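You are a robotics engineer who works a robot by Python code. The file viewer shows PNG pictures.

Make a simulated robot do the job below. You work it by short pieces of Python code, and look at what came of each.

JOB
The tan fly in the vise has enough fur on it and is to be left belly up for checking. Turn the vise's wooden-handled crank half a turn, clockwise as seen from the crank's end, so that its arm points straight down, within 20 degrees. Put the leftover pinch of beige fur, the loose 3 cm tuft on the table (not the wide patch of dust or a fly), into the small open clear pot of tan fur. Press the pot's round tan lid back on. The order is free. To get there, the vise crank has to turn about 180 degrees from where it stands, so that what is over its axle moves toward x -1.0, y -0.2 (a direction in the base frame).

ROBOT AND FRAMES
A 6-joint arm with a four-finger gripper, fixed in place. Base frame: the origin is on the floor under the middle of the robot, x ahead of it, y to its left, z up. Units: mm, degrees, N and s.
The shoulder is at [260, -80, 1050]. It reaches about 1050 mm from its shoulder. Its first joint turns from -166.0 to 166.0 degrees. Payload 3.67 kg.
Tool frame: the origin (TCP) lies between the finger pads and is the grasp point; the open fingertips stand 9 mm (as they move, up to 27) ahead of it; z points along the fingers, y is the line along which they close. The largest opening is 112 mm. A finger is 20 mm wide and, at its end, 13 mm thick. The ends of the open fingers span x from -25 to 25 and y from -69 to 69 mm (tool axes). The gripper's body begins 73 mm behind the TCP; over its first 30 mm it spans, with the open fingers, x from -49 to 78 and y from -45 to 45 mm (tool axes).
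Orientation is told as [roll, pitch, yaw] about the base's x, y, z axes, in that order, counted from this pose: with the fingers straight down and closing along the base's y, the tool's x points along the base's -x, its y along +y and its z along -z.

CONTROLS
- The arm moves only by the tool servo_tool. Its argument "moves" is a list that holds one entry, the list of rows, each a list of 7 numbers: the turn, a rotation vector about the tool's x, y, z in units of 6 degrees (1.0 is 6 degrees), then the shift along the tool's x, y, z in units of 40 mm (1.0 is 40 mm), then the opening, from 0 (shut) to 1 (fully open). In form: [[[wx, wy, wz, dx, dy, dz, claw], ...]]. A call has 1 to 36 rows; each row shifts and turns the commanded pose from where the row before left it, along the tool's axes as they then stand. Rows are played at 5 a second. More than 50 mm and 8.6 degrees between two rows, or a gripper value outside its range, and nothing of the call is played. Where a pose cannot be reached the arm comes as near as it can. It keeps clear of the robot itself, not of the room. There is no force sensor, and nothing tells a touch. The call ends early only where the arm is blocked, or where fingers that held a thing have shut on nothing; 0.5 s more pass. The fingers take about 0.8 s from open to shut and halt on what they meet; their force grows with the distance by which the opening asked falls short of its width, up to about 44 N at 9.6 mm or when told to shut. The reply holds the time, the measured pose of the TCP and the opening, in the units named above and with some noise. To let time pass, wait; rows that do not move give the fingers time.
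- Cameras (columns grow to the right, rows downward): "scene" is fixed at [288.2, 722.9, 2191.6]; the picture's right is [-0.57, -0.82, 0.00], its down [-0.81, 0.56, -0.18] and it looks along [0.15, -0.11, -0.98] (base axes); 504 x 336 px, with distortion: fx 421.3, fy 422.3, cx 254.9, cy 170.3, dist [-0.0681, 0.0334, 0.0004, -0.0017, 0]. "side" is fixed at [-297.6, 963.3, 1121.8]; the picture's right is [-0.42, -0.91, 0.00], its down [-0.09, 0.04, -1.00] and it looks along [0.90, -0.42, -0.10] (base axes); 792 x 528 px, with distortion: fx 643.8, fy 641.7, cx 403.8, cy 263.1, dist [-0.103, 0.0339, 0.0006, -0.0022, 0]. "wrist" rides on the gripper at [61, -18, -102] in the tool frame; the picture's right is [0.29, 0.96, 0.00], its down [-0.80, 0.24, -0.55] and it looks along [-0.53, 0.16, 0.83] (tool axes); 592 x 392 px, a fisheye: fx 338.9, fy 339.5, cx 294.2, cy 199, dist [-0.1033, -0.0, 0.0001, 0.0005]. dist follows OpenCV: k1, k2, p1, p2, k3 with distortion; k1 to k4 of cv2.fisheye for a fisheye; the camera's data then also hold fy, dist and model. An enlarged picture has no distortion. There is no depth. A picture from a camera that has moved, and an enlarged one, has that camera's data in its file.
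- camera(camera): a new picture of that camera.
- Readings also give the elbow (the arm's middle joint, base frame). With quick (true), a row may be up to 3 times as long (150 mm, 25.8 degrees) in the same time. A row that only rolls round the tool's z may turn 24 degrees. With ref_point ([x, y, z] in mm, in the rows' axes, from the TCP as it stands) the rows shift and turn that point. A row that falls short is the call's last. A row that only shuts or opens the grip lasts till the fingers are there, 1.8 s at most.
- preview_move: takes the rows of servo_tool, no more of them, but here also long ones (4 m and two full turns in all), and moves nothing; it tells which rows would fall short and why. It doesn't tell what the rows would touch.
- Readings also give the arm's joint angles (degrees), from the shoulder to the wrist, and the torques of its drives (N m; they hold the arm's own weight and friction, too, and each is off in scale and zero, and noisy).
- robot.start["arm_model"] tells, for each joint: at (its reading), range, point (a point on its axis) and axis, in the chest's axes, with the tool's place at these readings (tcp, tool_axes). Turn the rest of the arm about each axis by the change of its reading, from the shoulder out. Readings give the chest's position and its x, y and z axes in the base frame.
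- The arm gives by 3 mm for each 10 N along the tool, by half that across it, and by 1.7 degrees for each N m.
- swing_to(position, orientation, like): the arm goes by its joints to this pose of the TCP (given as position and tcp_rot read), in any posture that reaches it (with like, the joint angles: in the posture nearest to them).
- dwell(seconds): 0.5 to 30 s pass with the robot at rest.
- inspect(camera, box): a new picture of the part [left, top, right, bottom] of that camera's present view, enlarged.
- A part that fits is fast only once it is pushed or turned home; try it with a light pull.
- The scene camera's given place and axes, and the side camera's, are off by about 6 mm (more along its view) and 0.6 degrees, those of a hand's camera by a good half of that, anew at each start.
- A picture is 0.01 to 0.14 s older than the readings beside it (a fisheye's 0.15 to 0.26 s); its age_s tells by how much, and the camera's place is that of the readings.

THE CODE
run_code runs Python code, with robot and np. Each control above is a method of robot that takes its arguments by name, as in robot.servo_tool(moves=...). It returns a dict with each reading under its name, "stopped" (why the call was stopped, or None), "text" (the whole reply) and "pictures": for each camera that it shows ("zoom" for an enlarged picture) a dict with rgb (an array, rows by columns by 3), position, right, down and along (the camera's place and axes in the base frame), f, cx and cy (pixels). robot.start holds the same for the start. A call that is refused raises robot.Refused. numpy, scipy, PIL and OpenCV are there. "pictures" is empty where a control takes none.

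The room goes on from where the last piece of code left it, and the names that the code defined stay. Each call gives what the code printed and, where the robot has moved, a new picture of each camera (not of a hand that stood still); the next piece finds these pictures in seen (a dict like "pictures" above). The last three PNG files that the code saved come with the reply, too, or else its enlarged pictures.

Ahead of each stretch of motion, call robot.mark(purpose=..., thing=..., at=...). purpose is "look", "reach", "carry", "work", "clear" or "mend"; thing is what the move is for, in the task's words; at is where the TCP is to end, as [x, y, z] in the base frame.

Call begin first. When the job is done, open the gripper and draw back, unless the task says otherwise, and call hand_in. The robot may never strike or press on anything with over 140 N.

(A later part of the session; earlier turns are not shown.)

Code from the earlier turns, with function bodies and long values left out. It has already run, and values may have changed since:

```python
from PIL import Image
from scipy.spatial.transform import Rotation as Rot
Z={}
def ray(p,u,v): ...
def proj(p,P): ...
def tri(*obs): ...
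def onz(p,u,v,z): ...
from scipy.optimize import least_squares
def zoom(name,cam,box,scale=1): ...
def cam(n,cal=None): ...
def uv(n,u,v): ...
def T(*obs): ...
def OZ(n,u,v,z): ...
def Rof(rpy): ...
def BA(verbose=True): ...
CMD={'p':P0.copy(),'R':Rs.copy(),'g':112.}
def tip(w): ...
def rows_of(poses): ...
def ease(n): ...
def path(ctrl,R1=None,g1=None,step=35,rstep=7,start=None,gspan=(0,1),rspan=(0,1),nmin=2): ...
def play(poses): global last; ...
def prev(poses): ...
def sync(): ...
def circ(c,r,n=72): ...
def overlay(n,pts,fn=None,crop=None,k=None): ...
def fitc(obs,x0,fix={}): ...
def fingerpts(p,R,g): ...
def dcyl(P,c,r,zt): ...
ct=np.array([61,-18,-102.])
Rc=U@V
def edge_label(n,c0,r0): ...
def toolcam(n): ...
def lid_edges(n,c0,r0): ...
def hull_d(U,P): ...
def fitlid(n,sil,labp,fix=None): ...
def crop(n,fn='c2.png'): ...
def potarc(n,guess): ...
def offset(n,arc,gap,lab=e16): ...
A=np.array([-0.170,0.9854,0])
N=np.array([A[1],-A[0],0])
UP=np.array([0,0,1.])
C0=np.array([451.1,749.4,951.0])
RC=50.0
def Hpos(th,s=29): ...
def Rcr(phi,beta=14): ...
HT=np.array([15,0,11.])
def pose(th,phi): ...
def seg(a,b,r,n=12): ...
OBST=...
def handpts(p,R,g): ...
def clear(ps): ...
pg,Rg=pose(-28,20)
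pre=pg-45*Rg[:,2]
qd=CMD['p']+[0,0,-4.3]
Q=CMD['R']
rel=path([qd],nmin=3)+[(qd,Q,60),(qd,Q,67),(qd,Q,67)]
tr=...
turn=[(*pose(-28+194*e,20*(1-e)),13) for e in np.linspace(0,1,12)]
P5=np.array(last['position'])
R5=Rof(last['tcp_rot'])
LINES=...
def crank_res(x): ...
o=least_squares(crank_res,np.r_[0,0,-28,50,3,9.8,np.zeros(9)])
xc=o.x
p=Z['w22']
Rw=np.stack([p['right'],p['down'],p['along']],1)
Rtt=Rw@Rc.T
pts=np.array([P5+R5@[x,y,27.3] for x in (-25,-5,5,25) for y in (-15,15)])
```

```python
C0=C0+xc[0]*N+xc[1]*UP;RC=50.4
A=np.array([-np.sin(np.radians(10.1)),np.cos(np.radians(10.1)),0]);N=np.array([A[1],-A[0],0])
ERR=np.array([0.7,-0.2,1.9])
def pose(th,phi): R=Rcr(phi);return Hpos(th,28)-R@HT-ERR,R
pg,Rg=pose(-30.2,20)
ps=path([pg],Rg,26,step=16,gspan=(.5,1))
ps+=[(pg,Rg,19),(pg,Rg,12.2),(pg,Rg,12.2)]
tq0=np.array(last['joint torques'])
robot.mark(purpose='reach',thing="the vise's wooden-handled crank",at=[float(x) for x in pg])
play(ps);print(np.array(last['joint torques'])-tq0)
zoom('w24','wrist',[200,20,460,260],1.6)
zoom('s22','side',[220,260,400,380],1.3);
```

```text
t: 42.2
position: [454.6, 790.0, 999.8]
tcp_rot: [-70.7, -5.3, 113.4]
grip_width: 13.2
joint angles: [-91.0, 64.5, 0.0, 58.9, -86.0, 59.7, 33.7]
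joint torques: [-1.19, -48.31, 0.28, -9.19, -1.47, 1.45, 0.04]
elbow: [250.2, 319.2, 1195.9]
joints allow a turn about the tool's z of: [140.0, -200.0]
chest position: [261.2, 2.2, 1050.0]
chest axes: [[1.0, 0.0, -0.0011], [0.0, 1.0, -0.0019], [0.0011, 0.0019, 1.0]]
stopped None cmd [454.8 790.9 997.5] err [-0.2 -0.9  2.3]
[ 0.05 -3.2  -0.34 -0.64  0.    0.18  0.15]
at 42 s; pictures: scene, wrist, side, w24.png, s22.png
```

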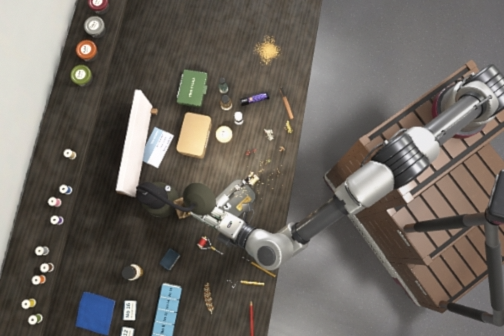

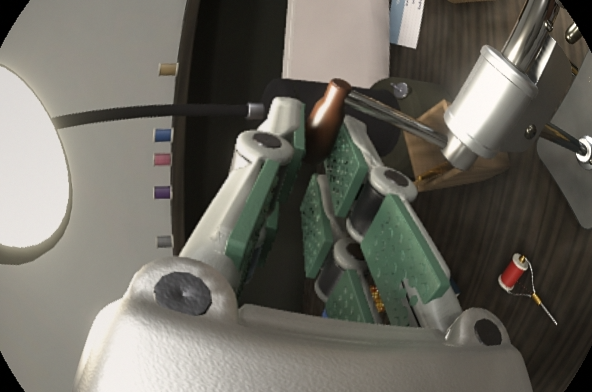

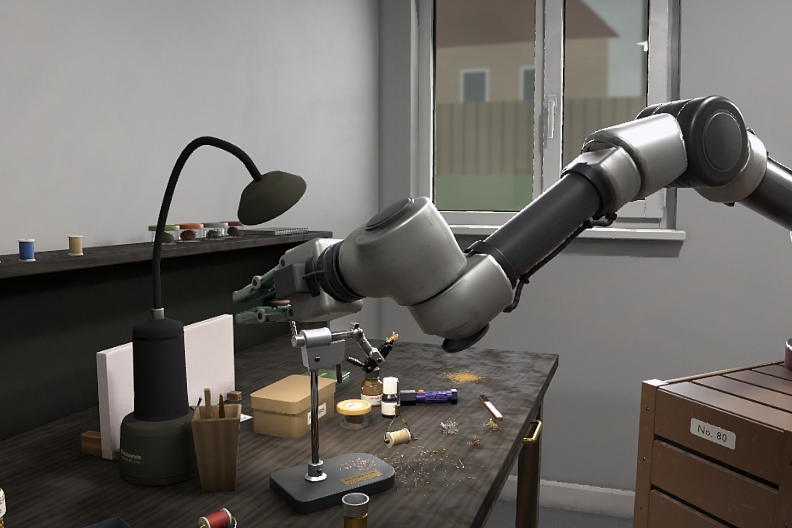

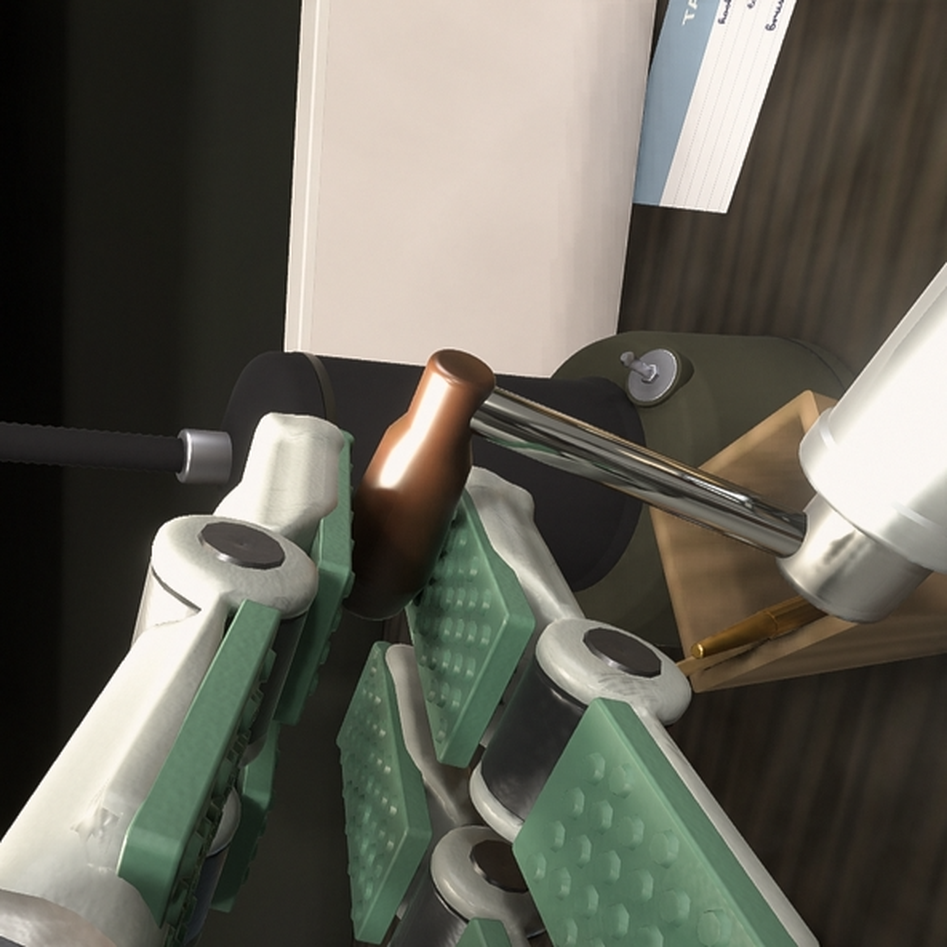

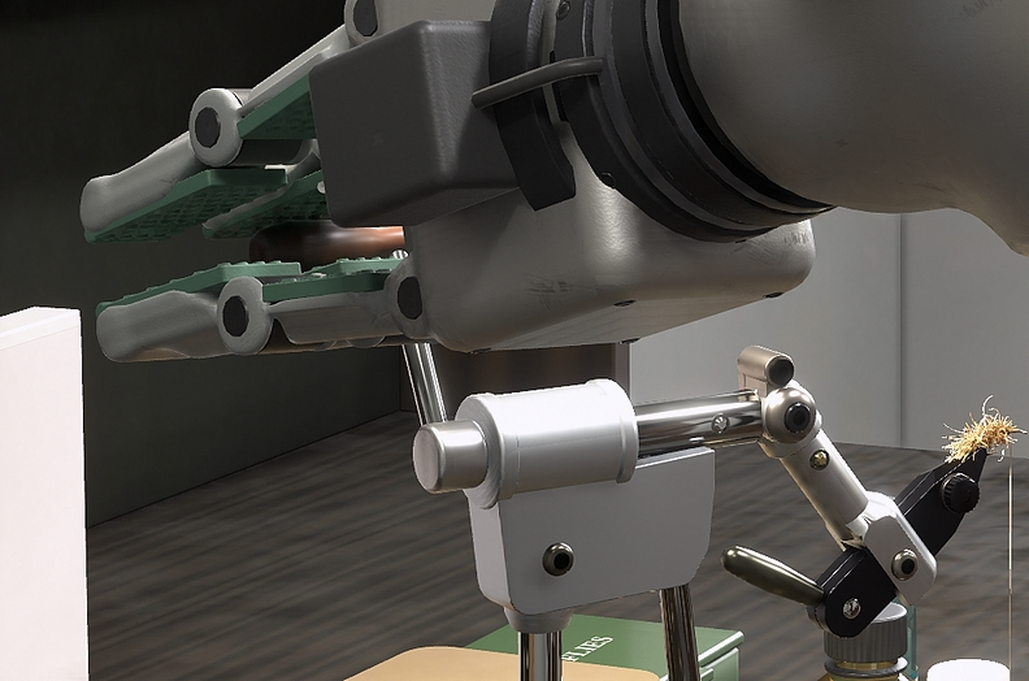

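```python
def phi_of(th): return 20.0 if th<30 else 20-20*(th-30)/135
def arc(t0,t1,step=9,g=12.2):
    n=max(3,int(np.ceil(np.pi/2*abs(t1-t0)/step)))
    return [(*pose(t0+(t1-t0)*e,phi_of(t0+(t1-t0)*e)),g) for e in ease(n)]
robot.mark(purpose='work',thing="the vise's wooden-handled crank",at=[float(x) for x in pose(165,0)[0]])
play(arc(-30.2,5))
zoom('w25','wrist',[200,20,460,260],1.6)
zoom('s23','side',[220,260,400,380],1.3);
```

```text
t: 43.9
position: [428.1, 785.3, 1008.0]
tcp_rot: [-70.9, -5.2, 113.5]
grip_width: 13.2
joint angles: [-93.1, 63.0, 0.0, 60.9, -85.3, 61.4, 34.5]
joint torques: [-2.35, -47.31, 0.22, -8.39, -1.23, 1.85, 0.02]
elbow: [239.3, 314.5, 1203.0]
joints allow a turn about the tool's z of: [130.0, -200.0]
chest position: [261.2, 2.4, 1050.0]
chest axes: [[1.0, 0.0, -0.0011], [0.0, 1.0, -0.0021], [0.0011, 0.0021, 1.0]]
stopped None cmd [ 425.5  785.7 1004.2] err [ 2.6 -0.4  3.8]
at 44 s; pictures: scene, wrist, side, w25.png, s23.png
```

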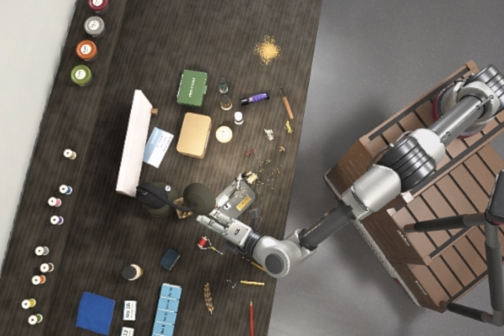

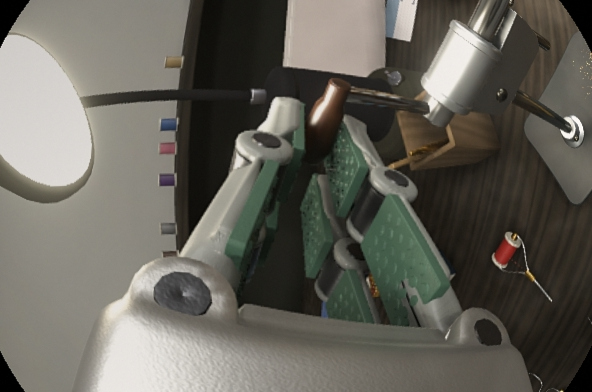

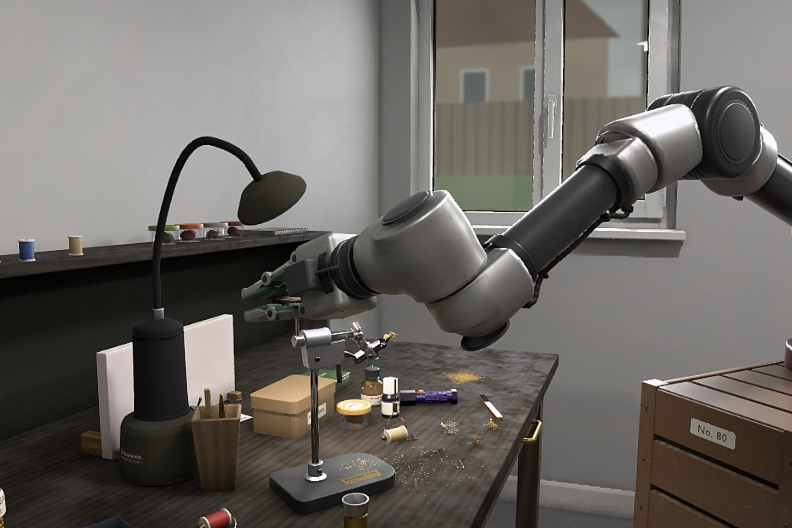

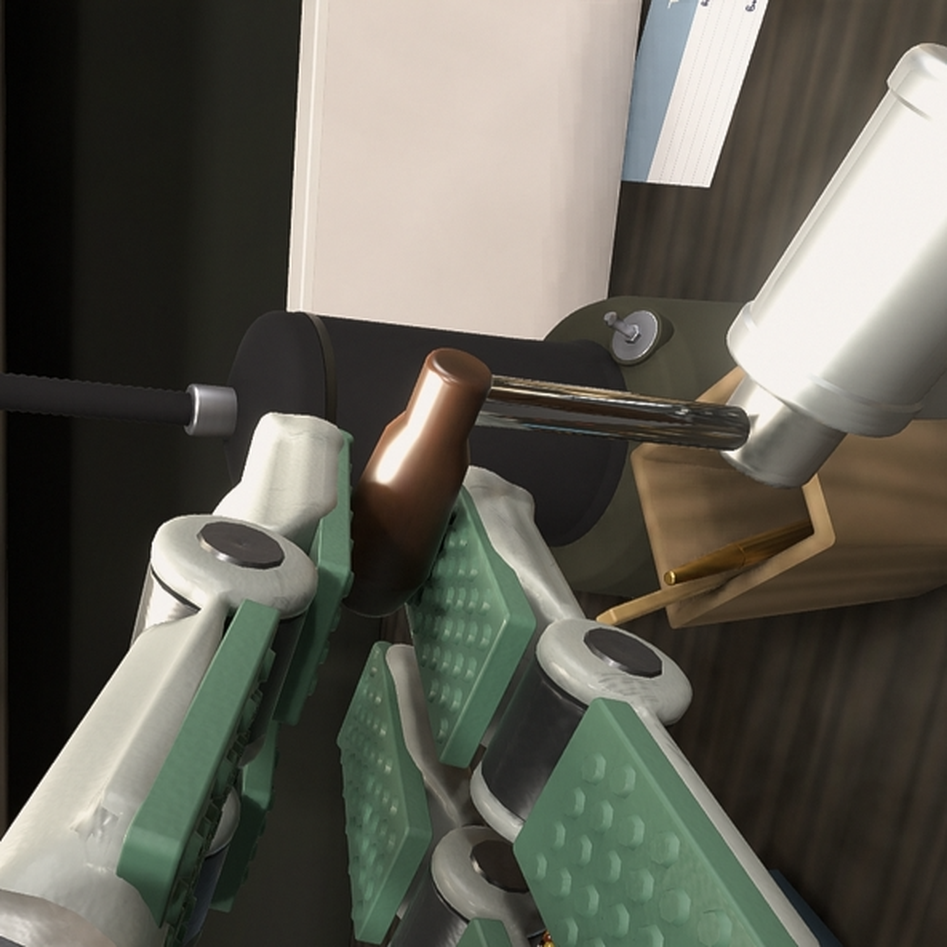

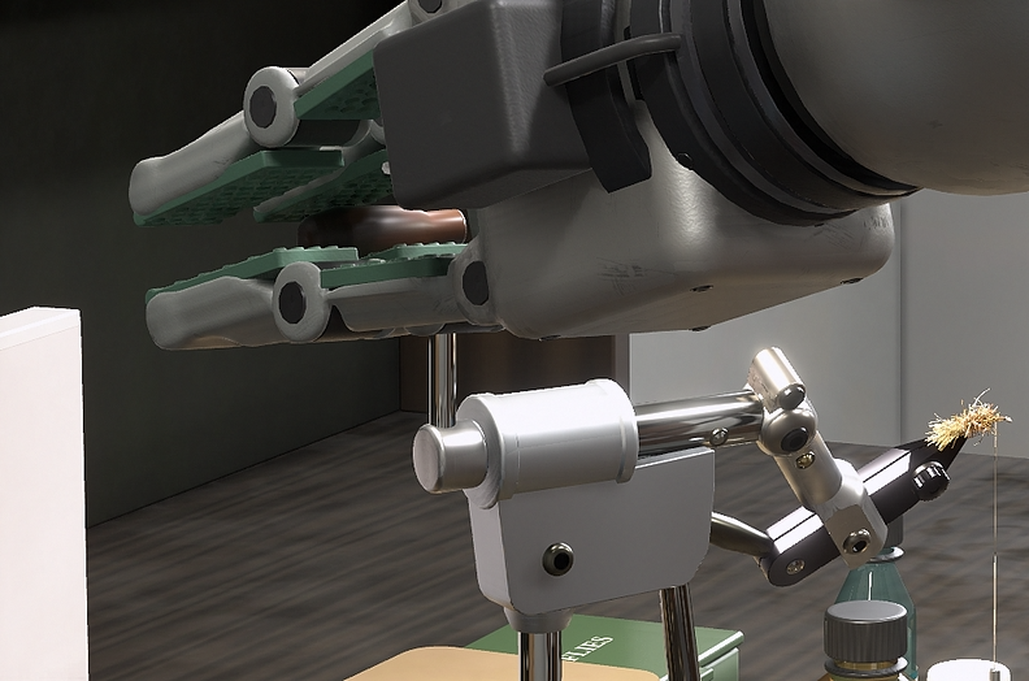

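```python
play(arc(5,148,step=11))
zoom('w26','wrist',[130,20,460,260],1.6)
zoom('s24','side',[220,290,420,424],1.3);
```

```text
t: 48.4
position: [405.5, 782.4, 909.9]
tcp_rot: [-87.6, -0.9, 114.0]
grip_width: 13.2
joint angles: [-94.3, 77.1, 0.0, 56.9, -102.3, 74.4, 46.3]
joint torques: [-2.01, -44.56, 0.51, -7.13, -0.77, 1.4, -0.01]
elbow: [226.8, 337.8, 1108.1]
joints allow a turn about the tool's z of: [120.0, -210.0]
chest position: [261.1, 2.1, 1050.0]
chest axes: [[1.0, 0.0, -0.001], [0.0, 1.0, -0.0018], [0.001, 0.0018, 1.0]]
stopped None cmd [402.7 781.6 907. ] err [2.8 0.8 2.9]
at 49 s; pictures: scene, wrist, side, w26.png, s24.png
```

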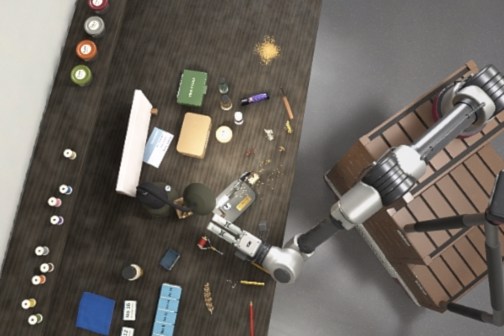

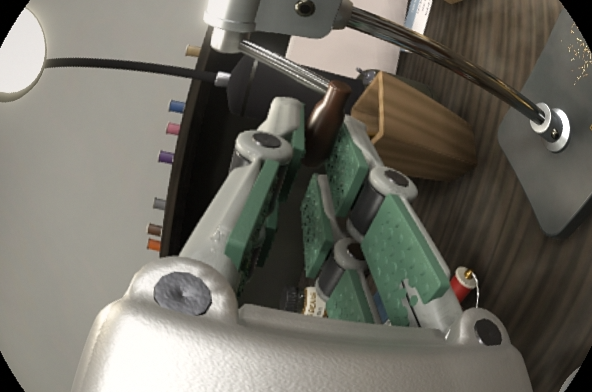

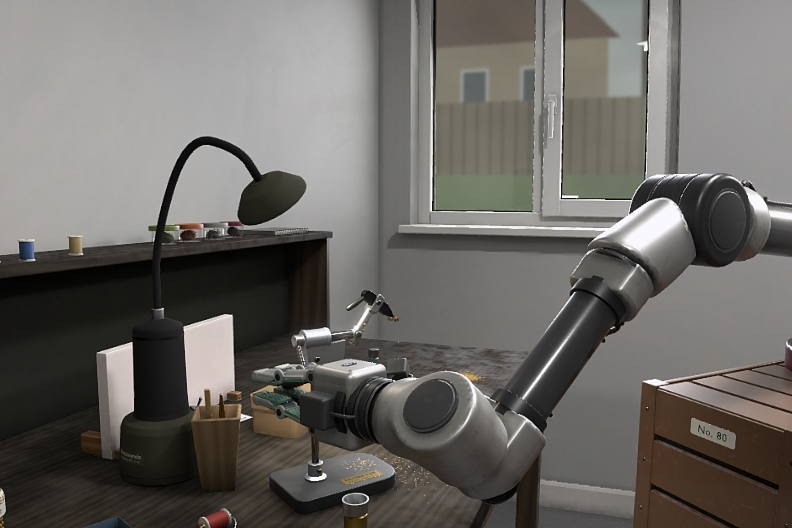

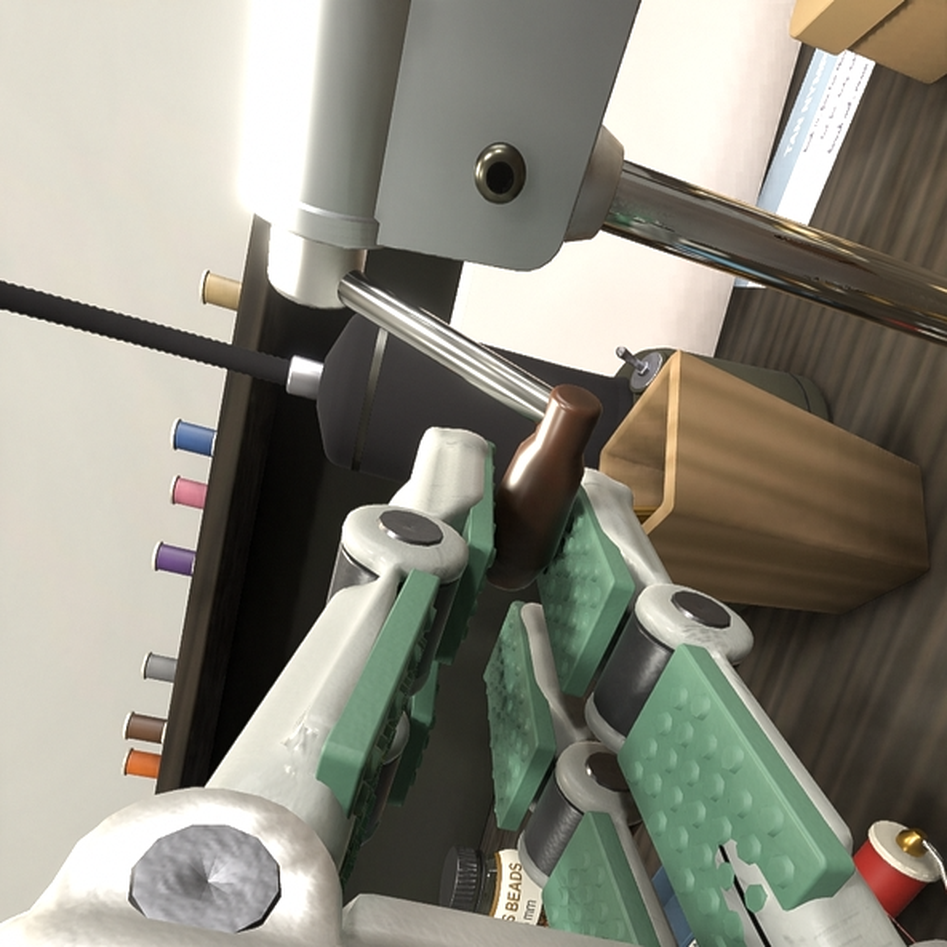

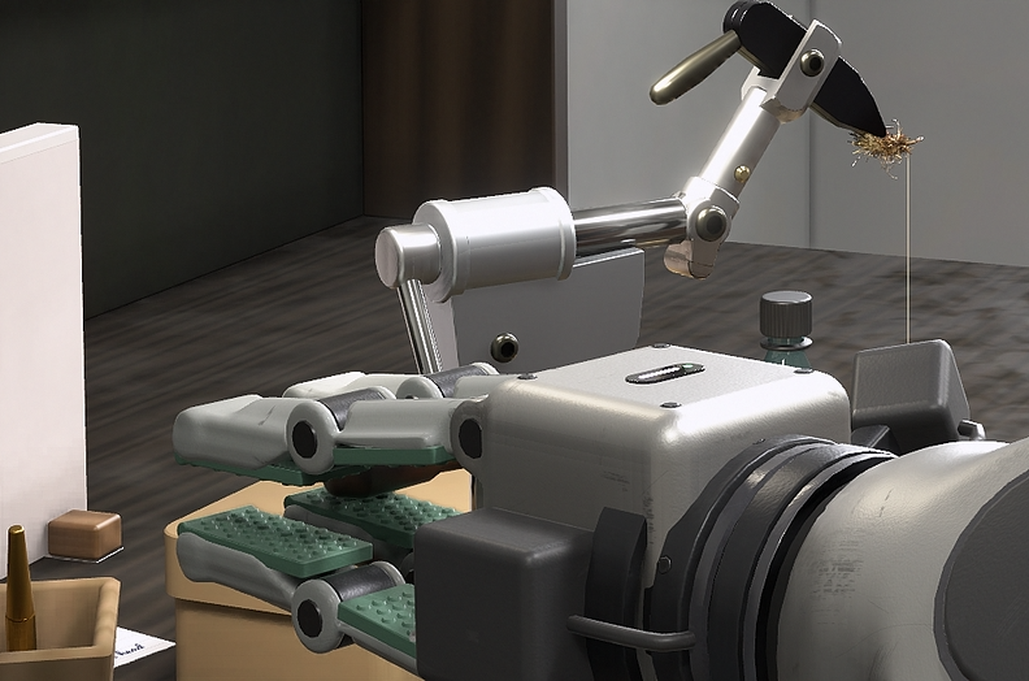

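```python
def ang(n,p1,p2):
    o,d1=ray(cam(n),*uv(n,*p1));_,d2=ray(cam(n),*uv(n,*p2))
    q=[o+d*((C0+4.3*A-o)@A)/(d@A) for d in (d1,d2)];e=q[1]-q[0];f=q[1]-C0
    return round(np.degrees(np.arctan2(-e@N,e[2])),1),round(np.degrees(np.arctan2(-f@N,f[2])),1)
print('start',ang('w22',(460,327),(690,418)),ang('w24',(487,410),(795,536)),ang('s18',(305,200),(356,420)))
print('now',ang('w26',(352,287),(548,405)),ang('s24',(409,285),(430,372)))
h=np.array(last['position'])+Rof(last['tcp_rot'])@HT-C0;print('by tcp',np.degrees(np.arctan2(-h@N,h[2])),np.hypot(h@N,h[2]))
def hang(q): f=q-C0;return round(np.degrees(np.arctan2(-f@N,f[2])),1),round(np.hypot(f@N,f[2]),1)
q=T(('w23',424,621),('s18',765,607));print('lever tip start',q,hang(q[0]))
zoom('t5','scene',[190,165,274,221],2);
```

```text
start (np.float64(151.4), np.float64(-54.7)) (np.float64(149.7), np.float64(-29.7)) (np.float64(151.5), np.float64(-35.8))
now (np.float64(148.4), np.float64(150.1)) (np.float64(150.4), np.float64(151.9))
by tcp 149.63250810438703 48.40275627630143
lever tip start (array([465.1, 682.1, 918.3]), [0.4, 0.4]) (np.float64(-175.9), np.float64(32.7))
at 49 s; pictures: t5.png
```

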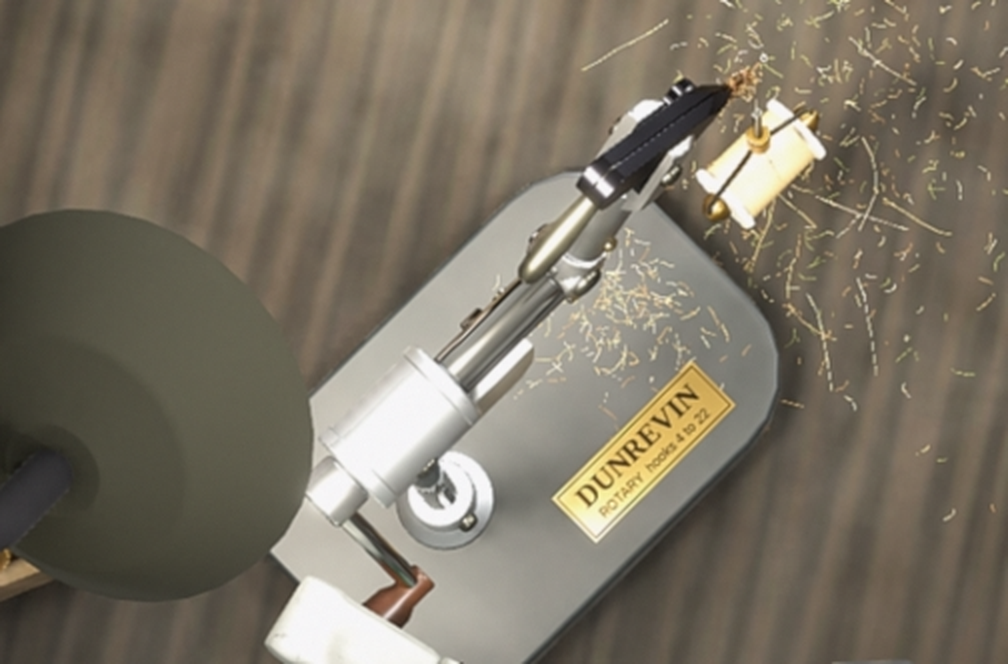

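```python
play(arc(148,163.3,step=6))
zoom('w27','wrist',[130,20,460,260],1.6)
zoom('s25','side',[220,290,420,424],1.3)
zoom('t6','scene',[190,165,274,221],2)
h=np.array(last['position'])+Rof(last['tcp_rot'])@HT-C0;print('by tcp',np.degrees(np.arctan2(-h@N,h[2])),np.hypot(h@N,h[2]))
```

```text
t: 49.9
position: [418.5, 783.8, 904.8]
tcp_rot: [-89.9, -0.5, 114.0]
grip_width: 12.7
joint angles: [-93.1, 78.9, 0.0, 55.3, -104.9, 75.2, 46.6]
joint torques: [-1.44, -43.48, 0.64, -6.31, -0.47, 1.41, 0.1]
elbow: [233.0, 343.7, 1095.7]
joints allow a turn about the tool's z of: [120.0, -210.0]
chest position: [261.1, 2.2, 1050.0]
chest axes: [[1.0, 0.0, -0.001], [0.0, 1.0, -0.0019], [0.001, 0.0019, 1.0]]
stopped None cmd [414.7 783.8 900.9] err [3.8 0.  3.9]
by tcp 166.15559663961395 47.70161334700436
at 50 s; pictures: scene, wrist, side, w27.png, s25.png, t6.png
```

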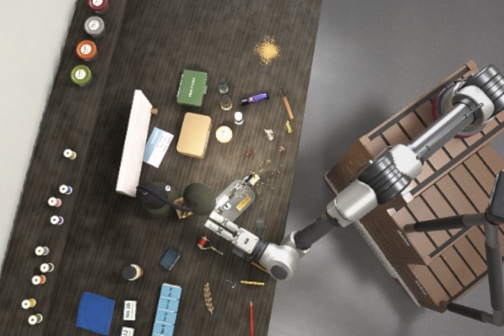

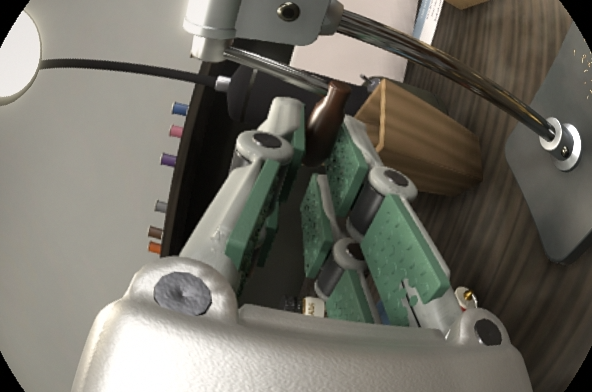

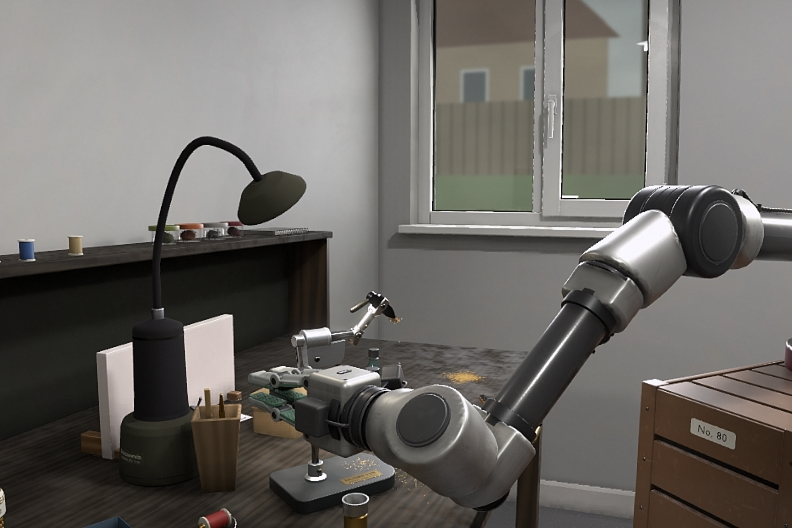

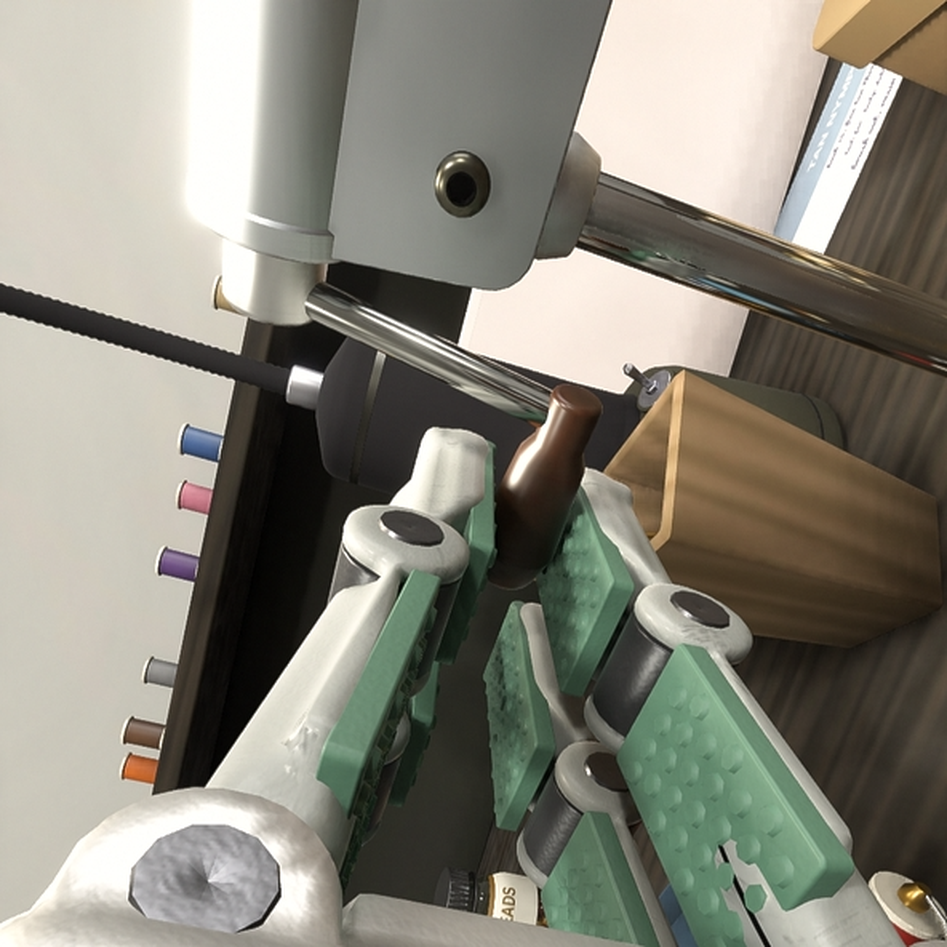

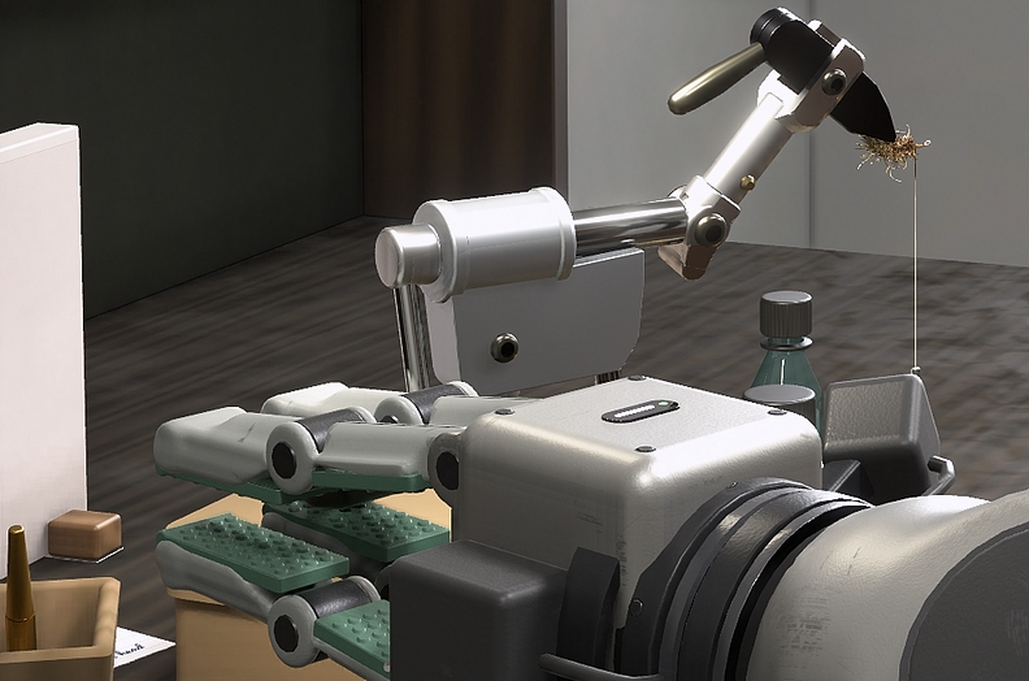

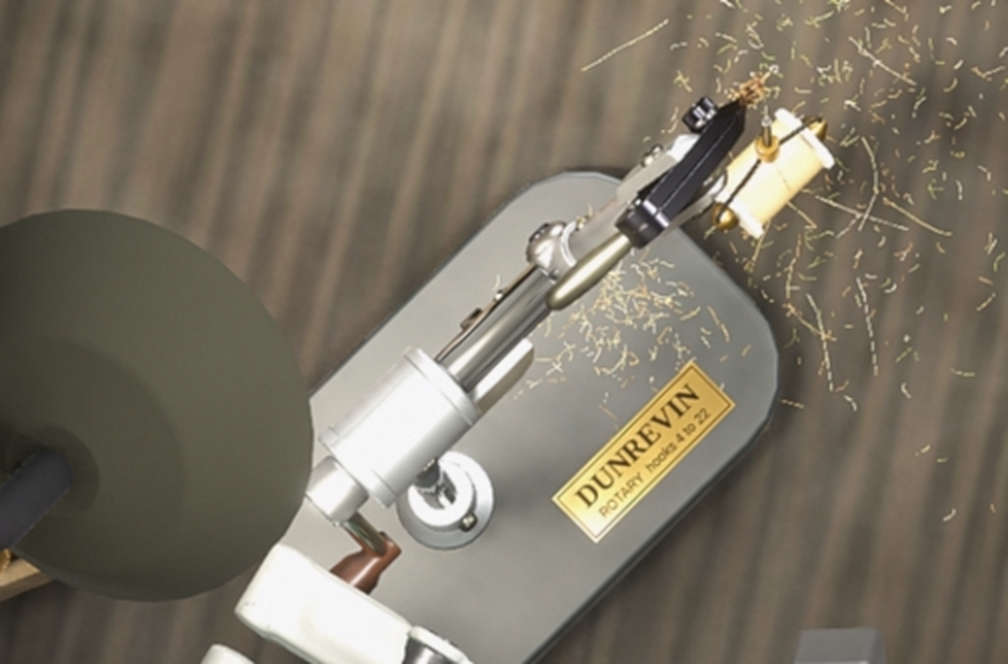

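```python
print('now',ang('w27',(320,302),(548,405)),ang('s25',(406,289),(418,388)))
from scipy.optimize import brentq
def ang_line(n,u,v,r,lo,hi):
    o,d=ray(cam(n),*uv(n,u,v));m=np.cross(d,A);m/=np.linalg.norm(m)
    if n[0]=='t': o=o+xc[12:15]
    return round(brentq(lambda t:m@(C0+r*(-np.sin(np.radians(t))*N+np.cos(np.radians(t))*UP)-o),lo,hi),1)
print('scene handle',ang_line('t5',421,579,50.4,110,200),ang_line('t6',388,545,50.4,110,200))
print('scene lever',ang_line('t5',531,272,32.7,-40,60),ang_line('t6',557,299,32.7,-40,60))
for a_,b_ in [(('t5',531,272),('s24',660,94)),(('t6',557,299),('s25',679,104))]:
    q=T(a_,b_);print(q,hang(q[0]))
```

```text
now (np.float64(165.2), np.float64(167.7)) (np.float64(165.5), np.float64(167.0))
scene handle 150.4 166.2
scene lever -2.3 13.8
(array([463.8, 681.6, 983.9]), [0.6, 0.6]) (np.float64(-1.7), np.float64(32.9))
(array([454.8, 680. , 982.6]), [0.4, 0.4]) (np.float64(14.5), np.float64(32.7))
at 50 s; pictures: none, as the robot has not moved
```

```python
q,Q=CMD['p'].copy(),CMD['R']
goal=q-115*Q[:,2]+[0,-10,75]
ps=[(q,Q,22),(q,Q,30),(q,Q,30)]+path([q-85*Q[:,2],goal],Q,70,step=28,start=(q,Q,30),gspan=(.35,1))
clear(ps);prev(ps)
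robot.mark(purpose='clear',thing="the vise's wooden-handled crank",at=[float(x) for x in goal])
play(ps)
zoom('t7','scene',[190,165,274,221],2)
zoom('t8','scene',[180,80,330,230],2)
zoom('w28','wrist',[230,0,560,200],1.6);
```

```text
vise 13 row 3; crank 63 row 1; hood 128 row 11; bottle 334 row 1; stacker 50 row 4; cup 65 row 1; 
12 every row is in reach
t: 53.4
position: [311.3, 726.8, 979.3]
tcp_rot: [-89.7, -0.2, 113.8]
grip_width: 68.4
joint angles: [-102.4, 64.7, 0.0, 74.4, -98.6, 82.4, 49.9]
joint torques: [-1.66, -44.93, 0.54, -6.55, -1.12, 2.18, 0.0]
elbow: [175.2, 311.2, 1195.7]
joints allow a turn about the tool's z of: [120.0, -220.0]
chest position: [261.0, 2.1, 1050.0]
chest axes: [[1.0, 0.0, -0.0009], [0.0, 1.0, -0.0018], [0.0009, 0.0018, 1.0]]
stopped None cmd [309.7 726.8 976.3] err [ 1.6 -0.   3. ]
at 54 s; pictures: scene, wrist, side, t7.png, t8.png, w28.png
```

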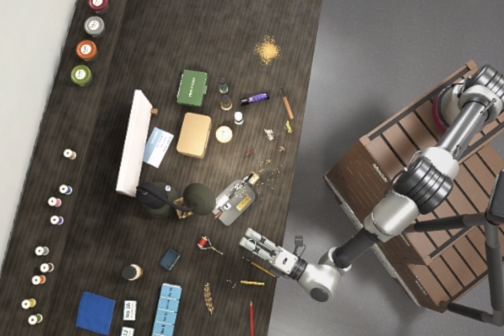

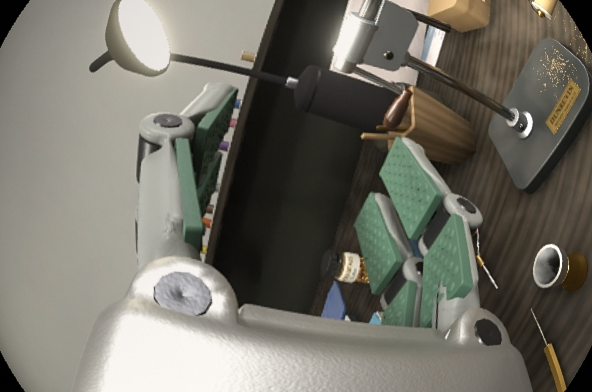

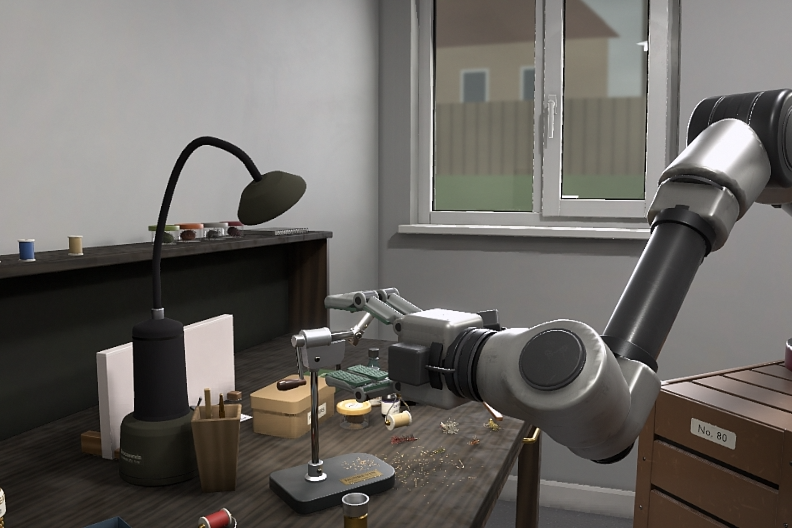

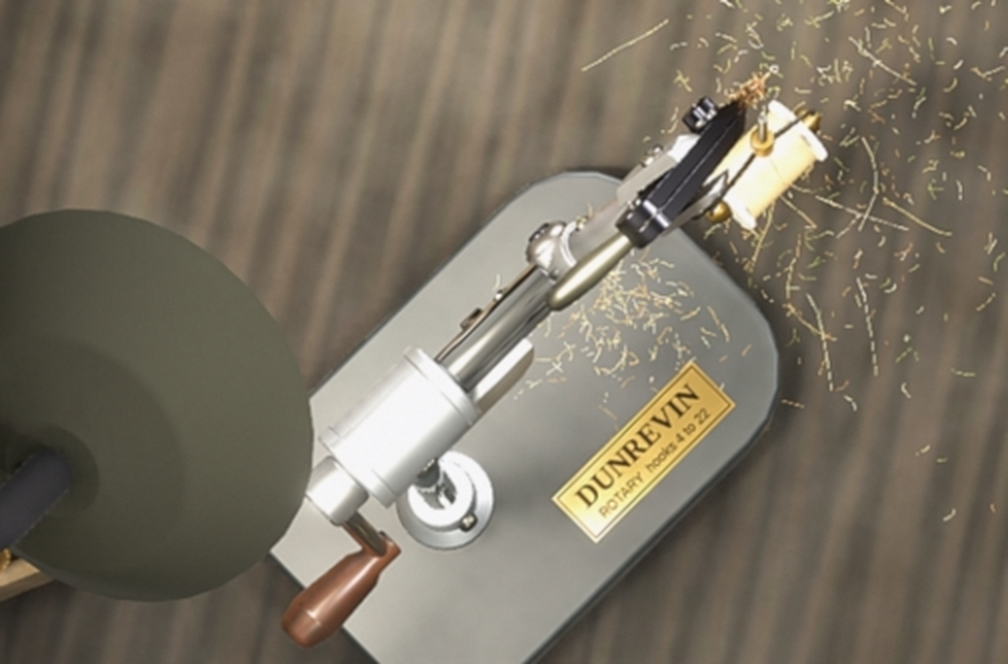

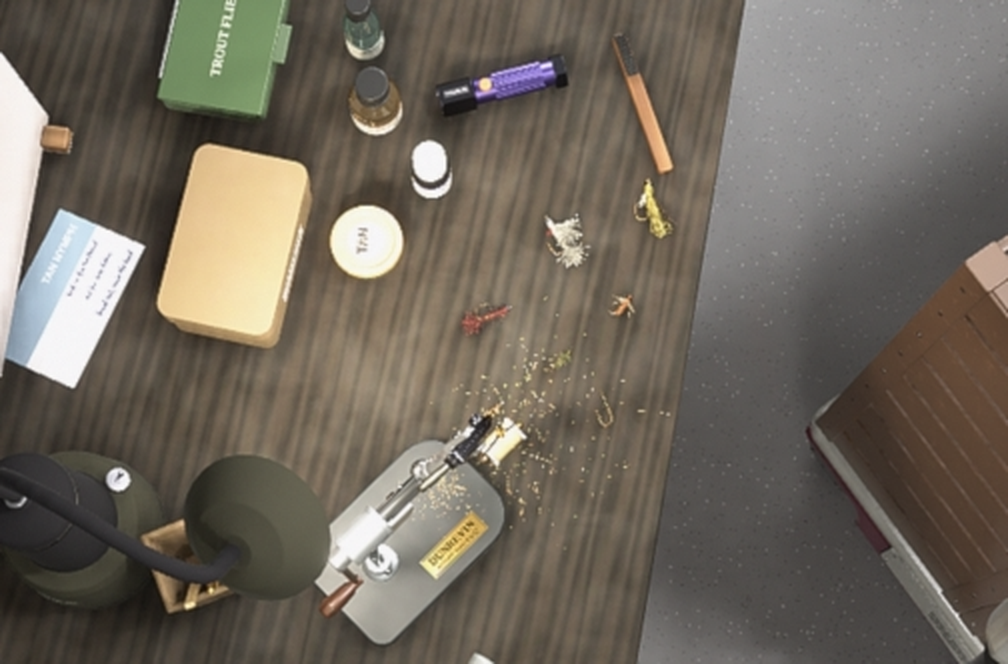

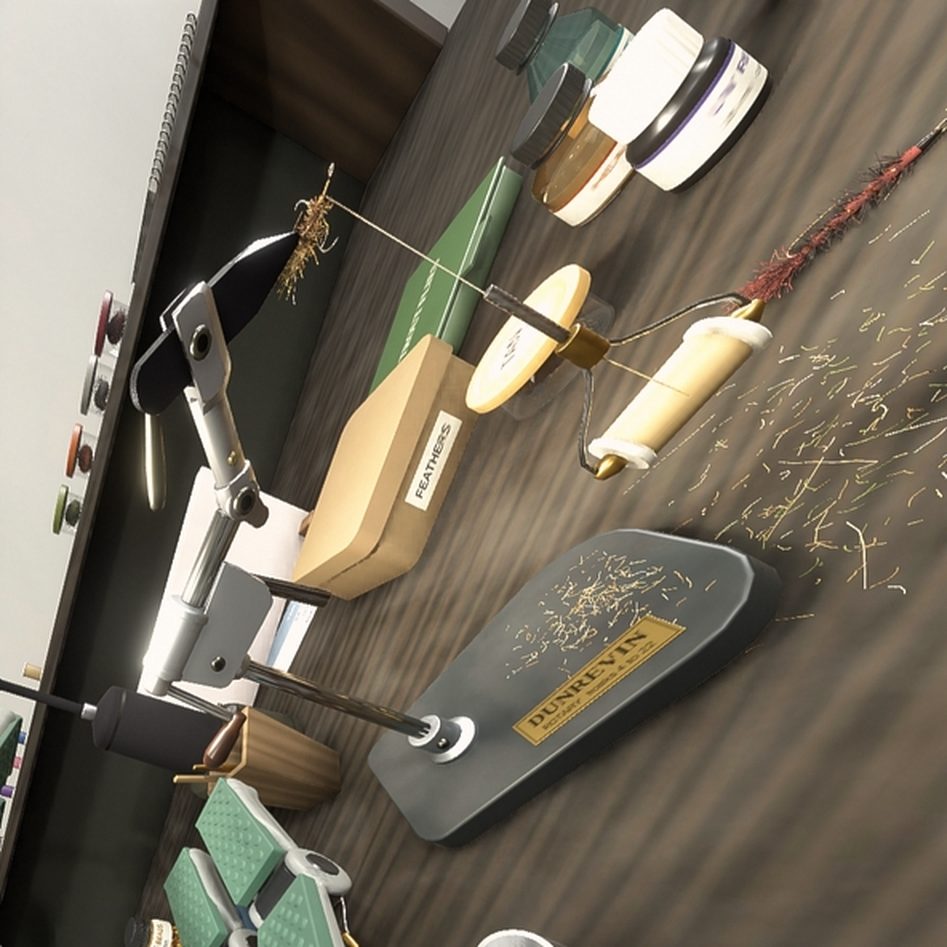

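```python
zoom('t9','scene',[210,105,294,161],2)
zoom('s26','side',[265,345,397,433],1.3)
Image.fromarray(np.vstack([Z['t1']['rgb'],Z['t9']['rgb']])).resize((806,1062),Image.LANCZOS).save('cmp.png')
a0=Z['t0']['rgb'].astype(float);a1=robot.camera(camera='scene')['pictures']['scene']['rgb'].astype(float)
Image.fromarray(np.clip(np.abs(a1-a0)*3,0,255).astype(np.uint8)).resize((1008,672)).save('diff.png')
print(ang_line('t7',388,545,50.4,110,200),ang_line('t7',313,618,50.4,110,200))
```

```text
166.2 166.5
at 54 s; pictures: s26.png, cmp.png, diff.png
```

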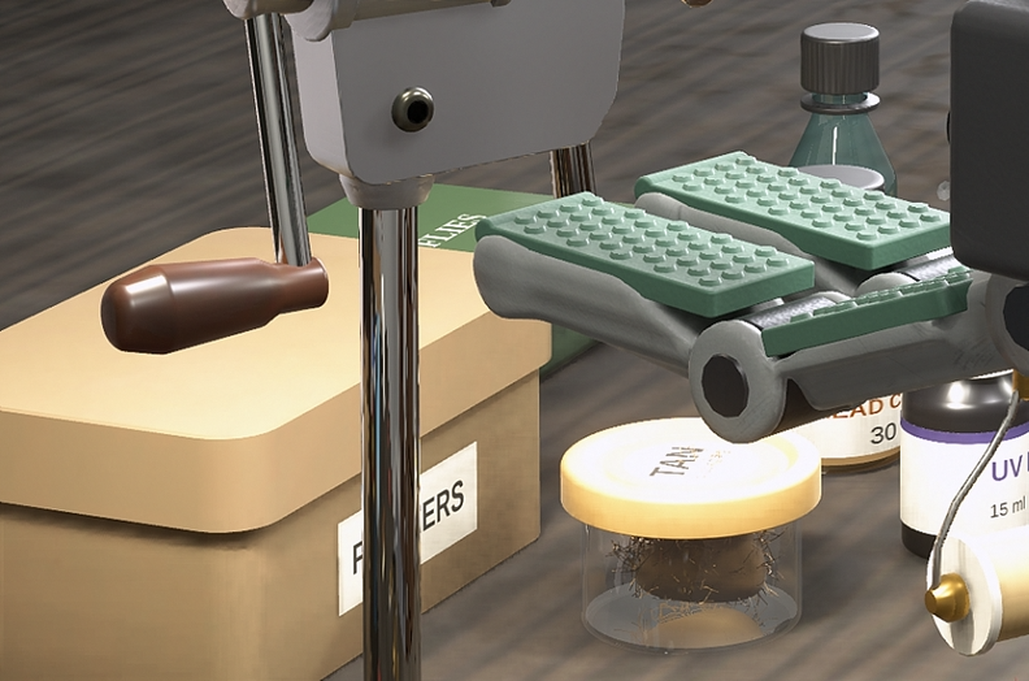

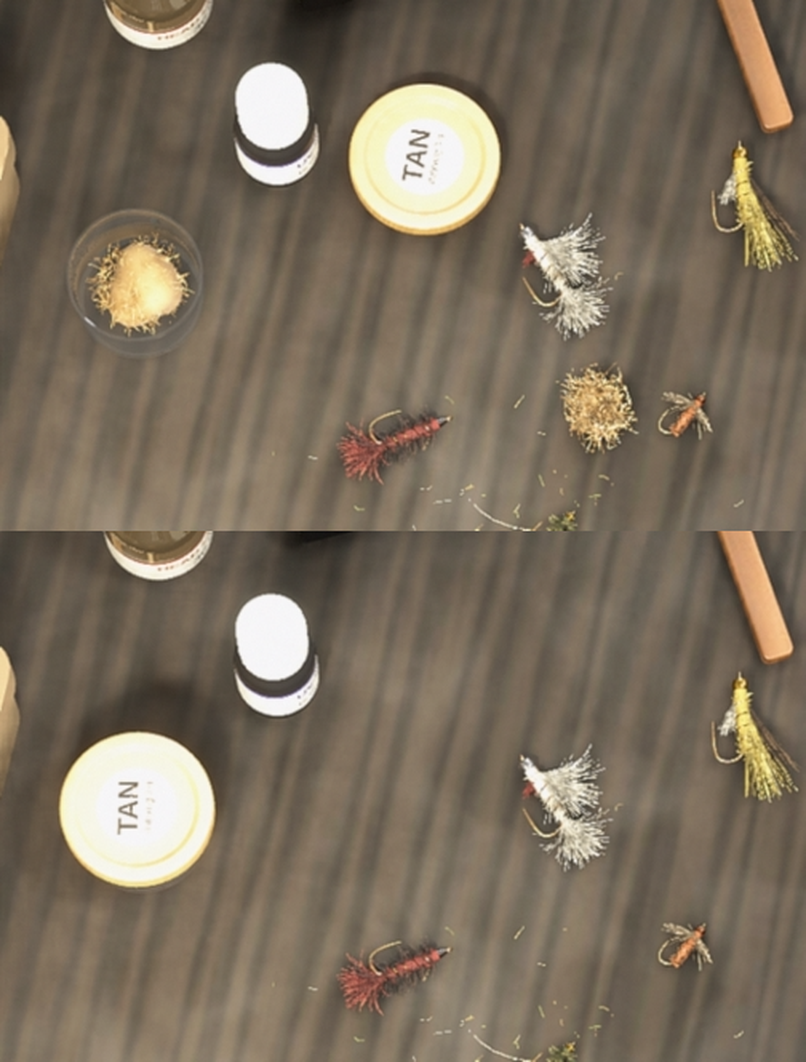

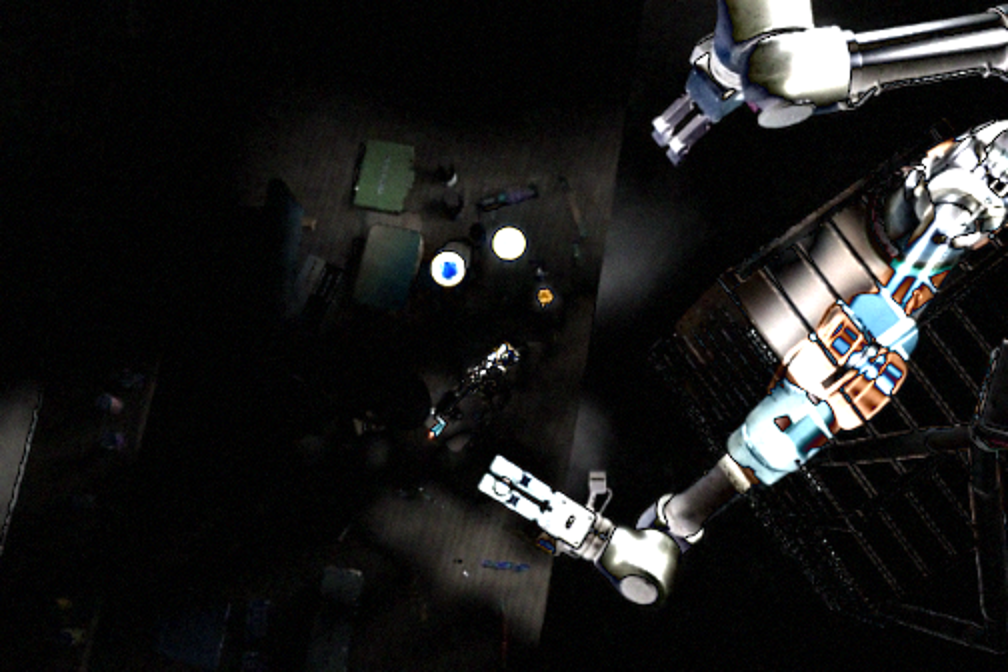

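Request:
hand_in()

```text
Handed in.
```

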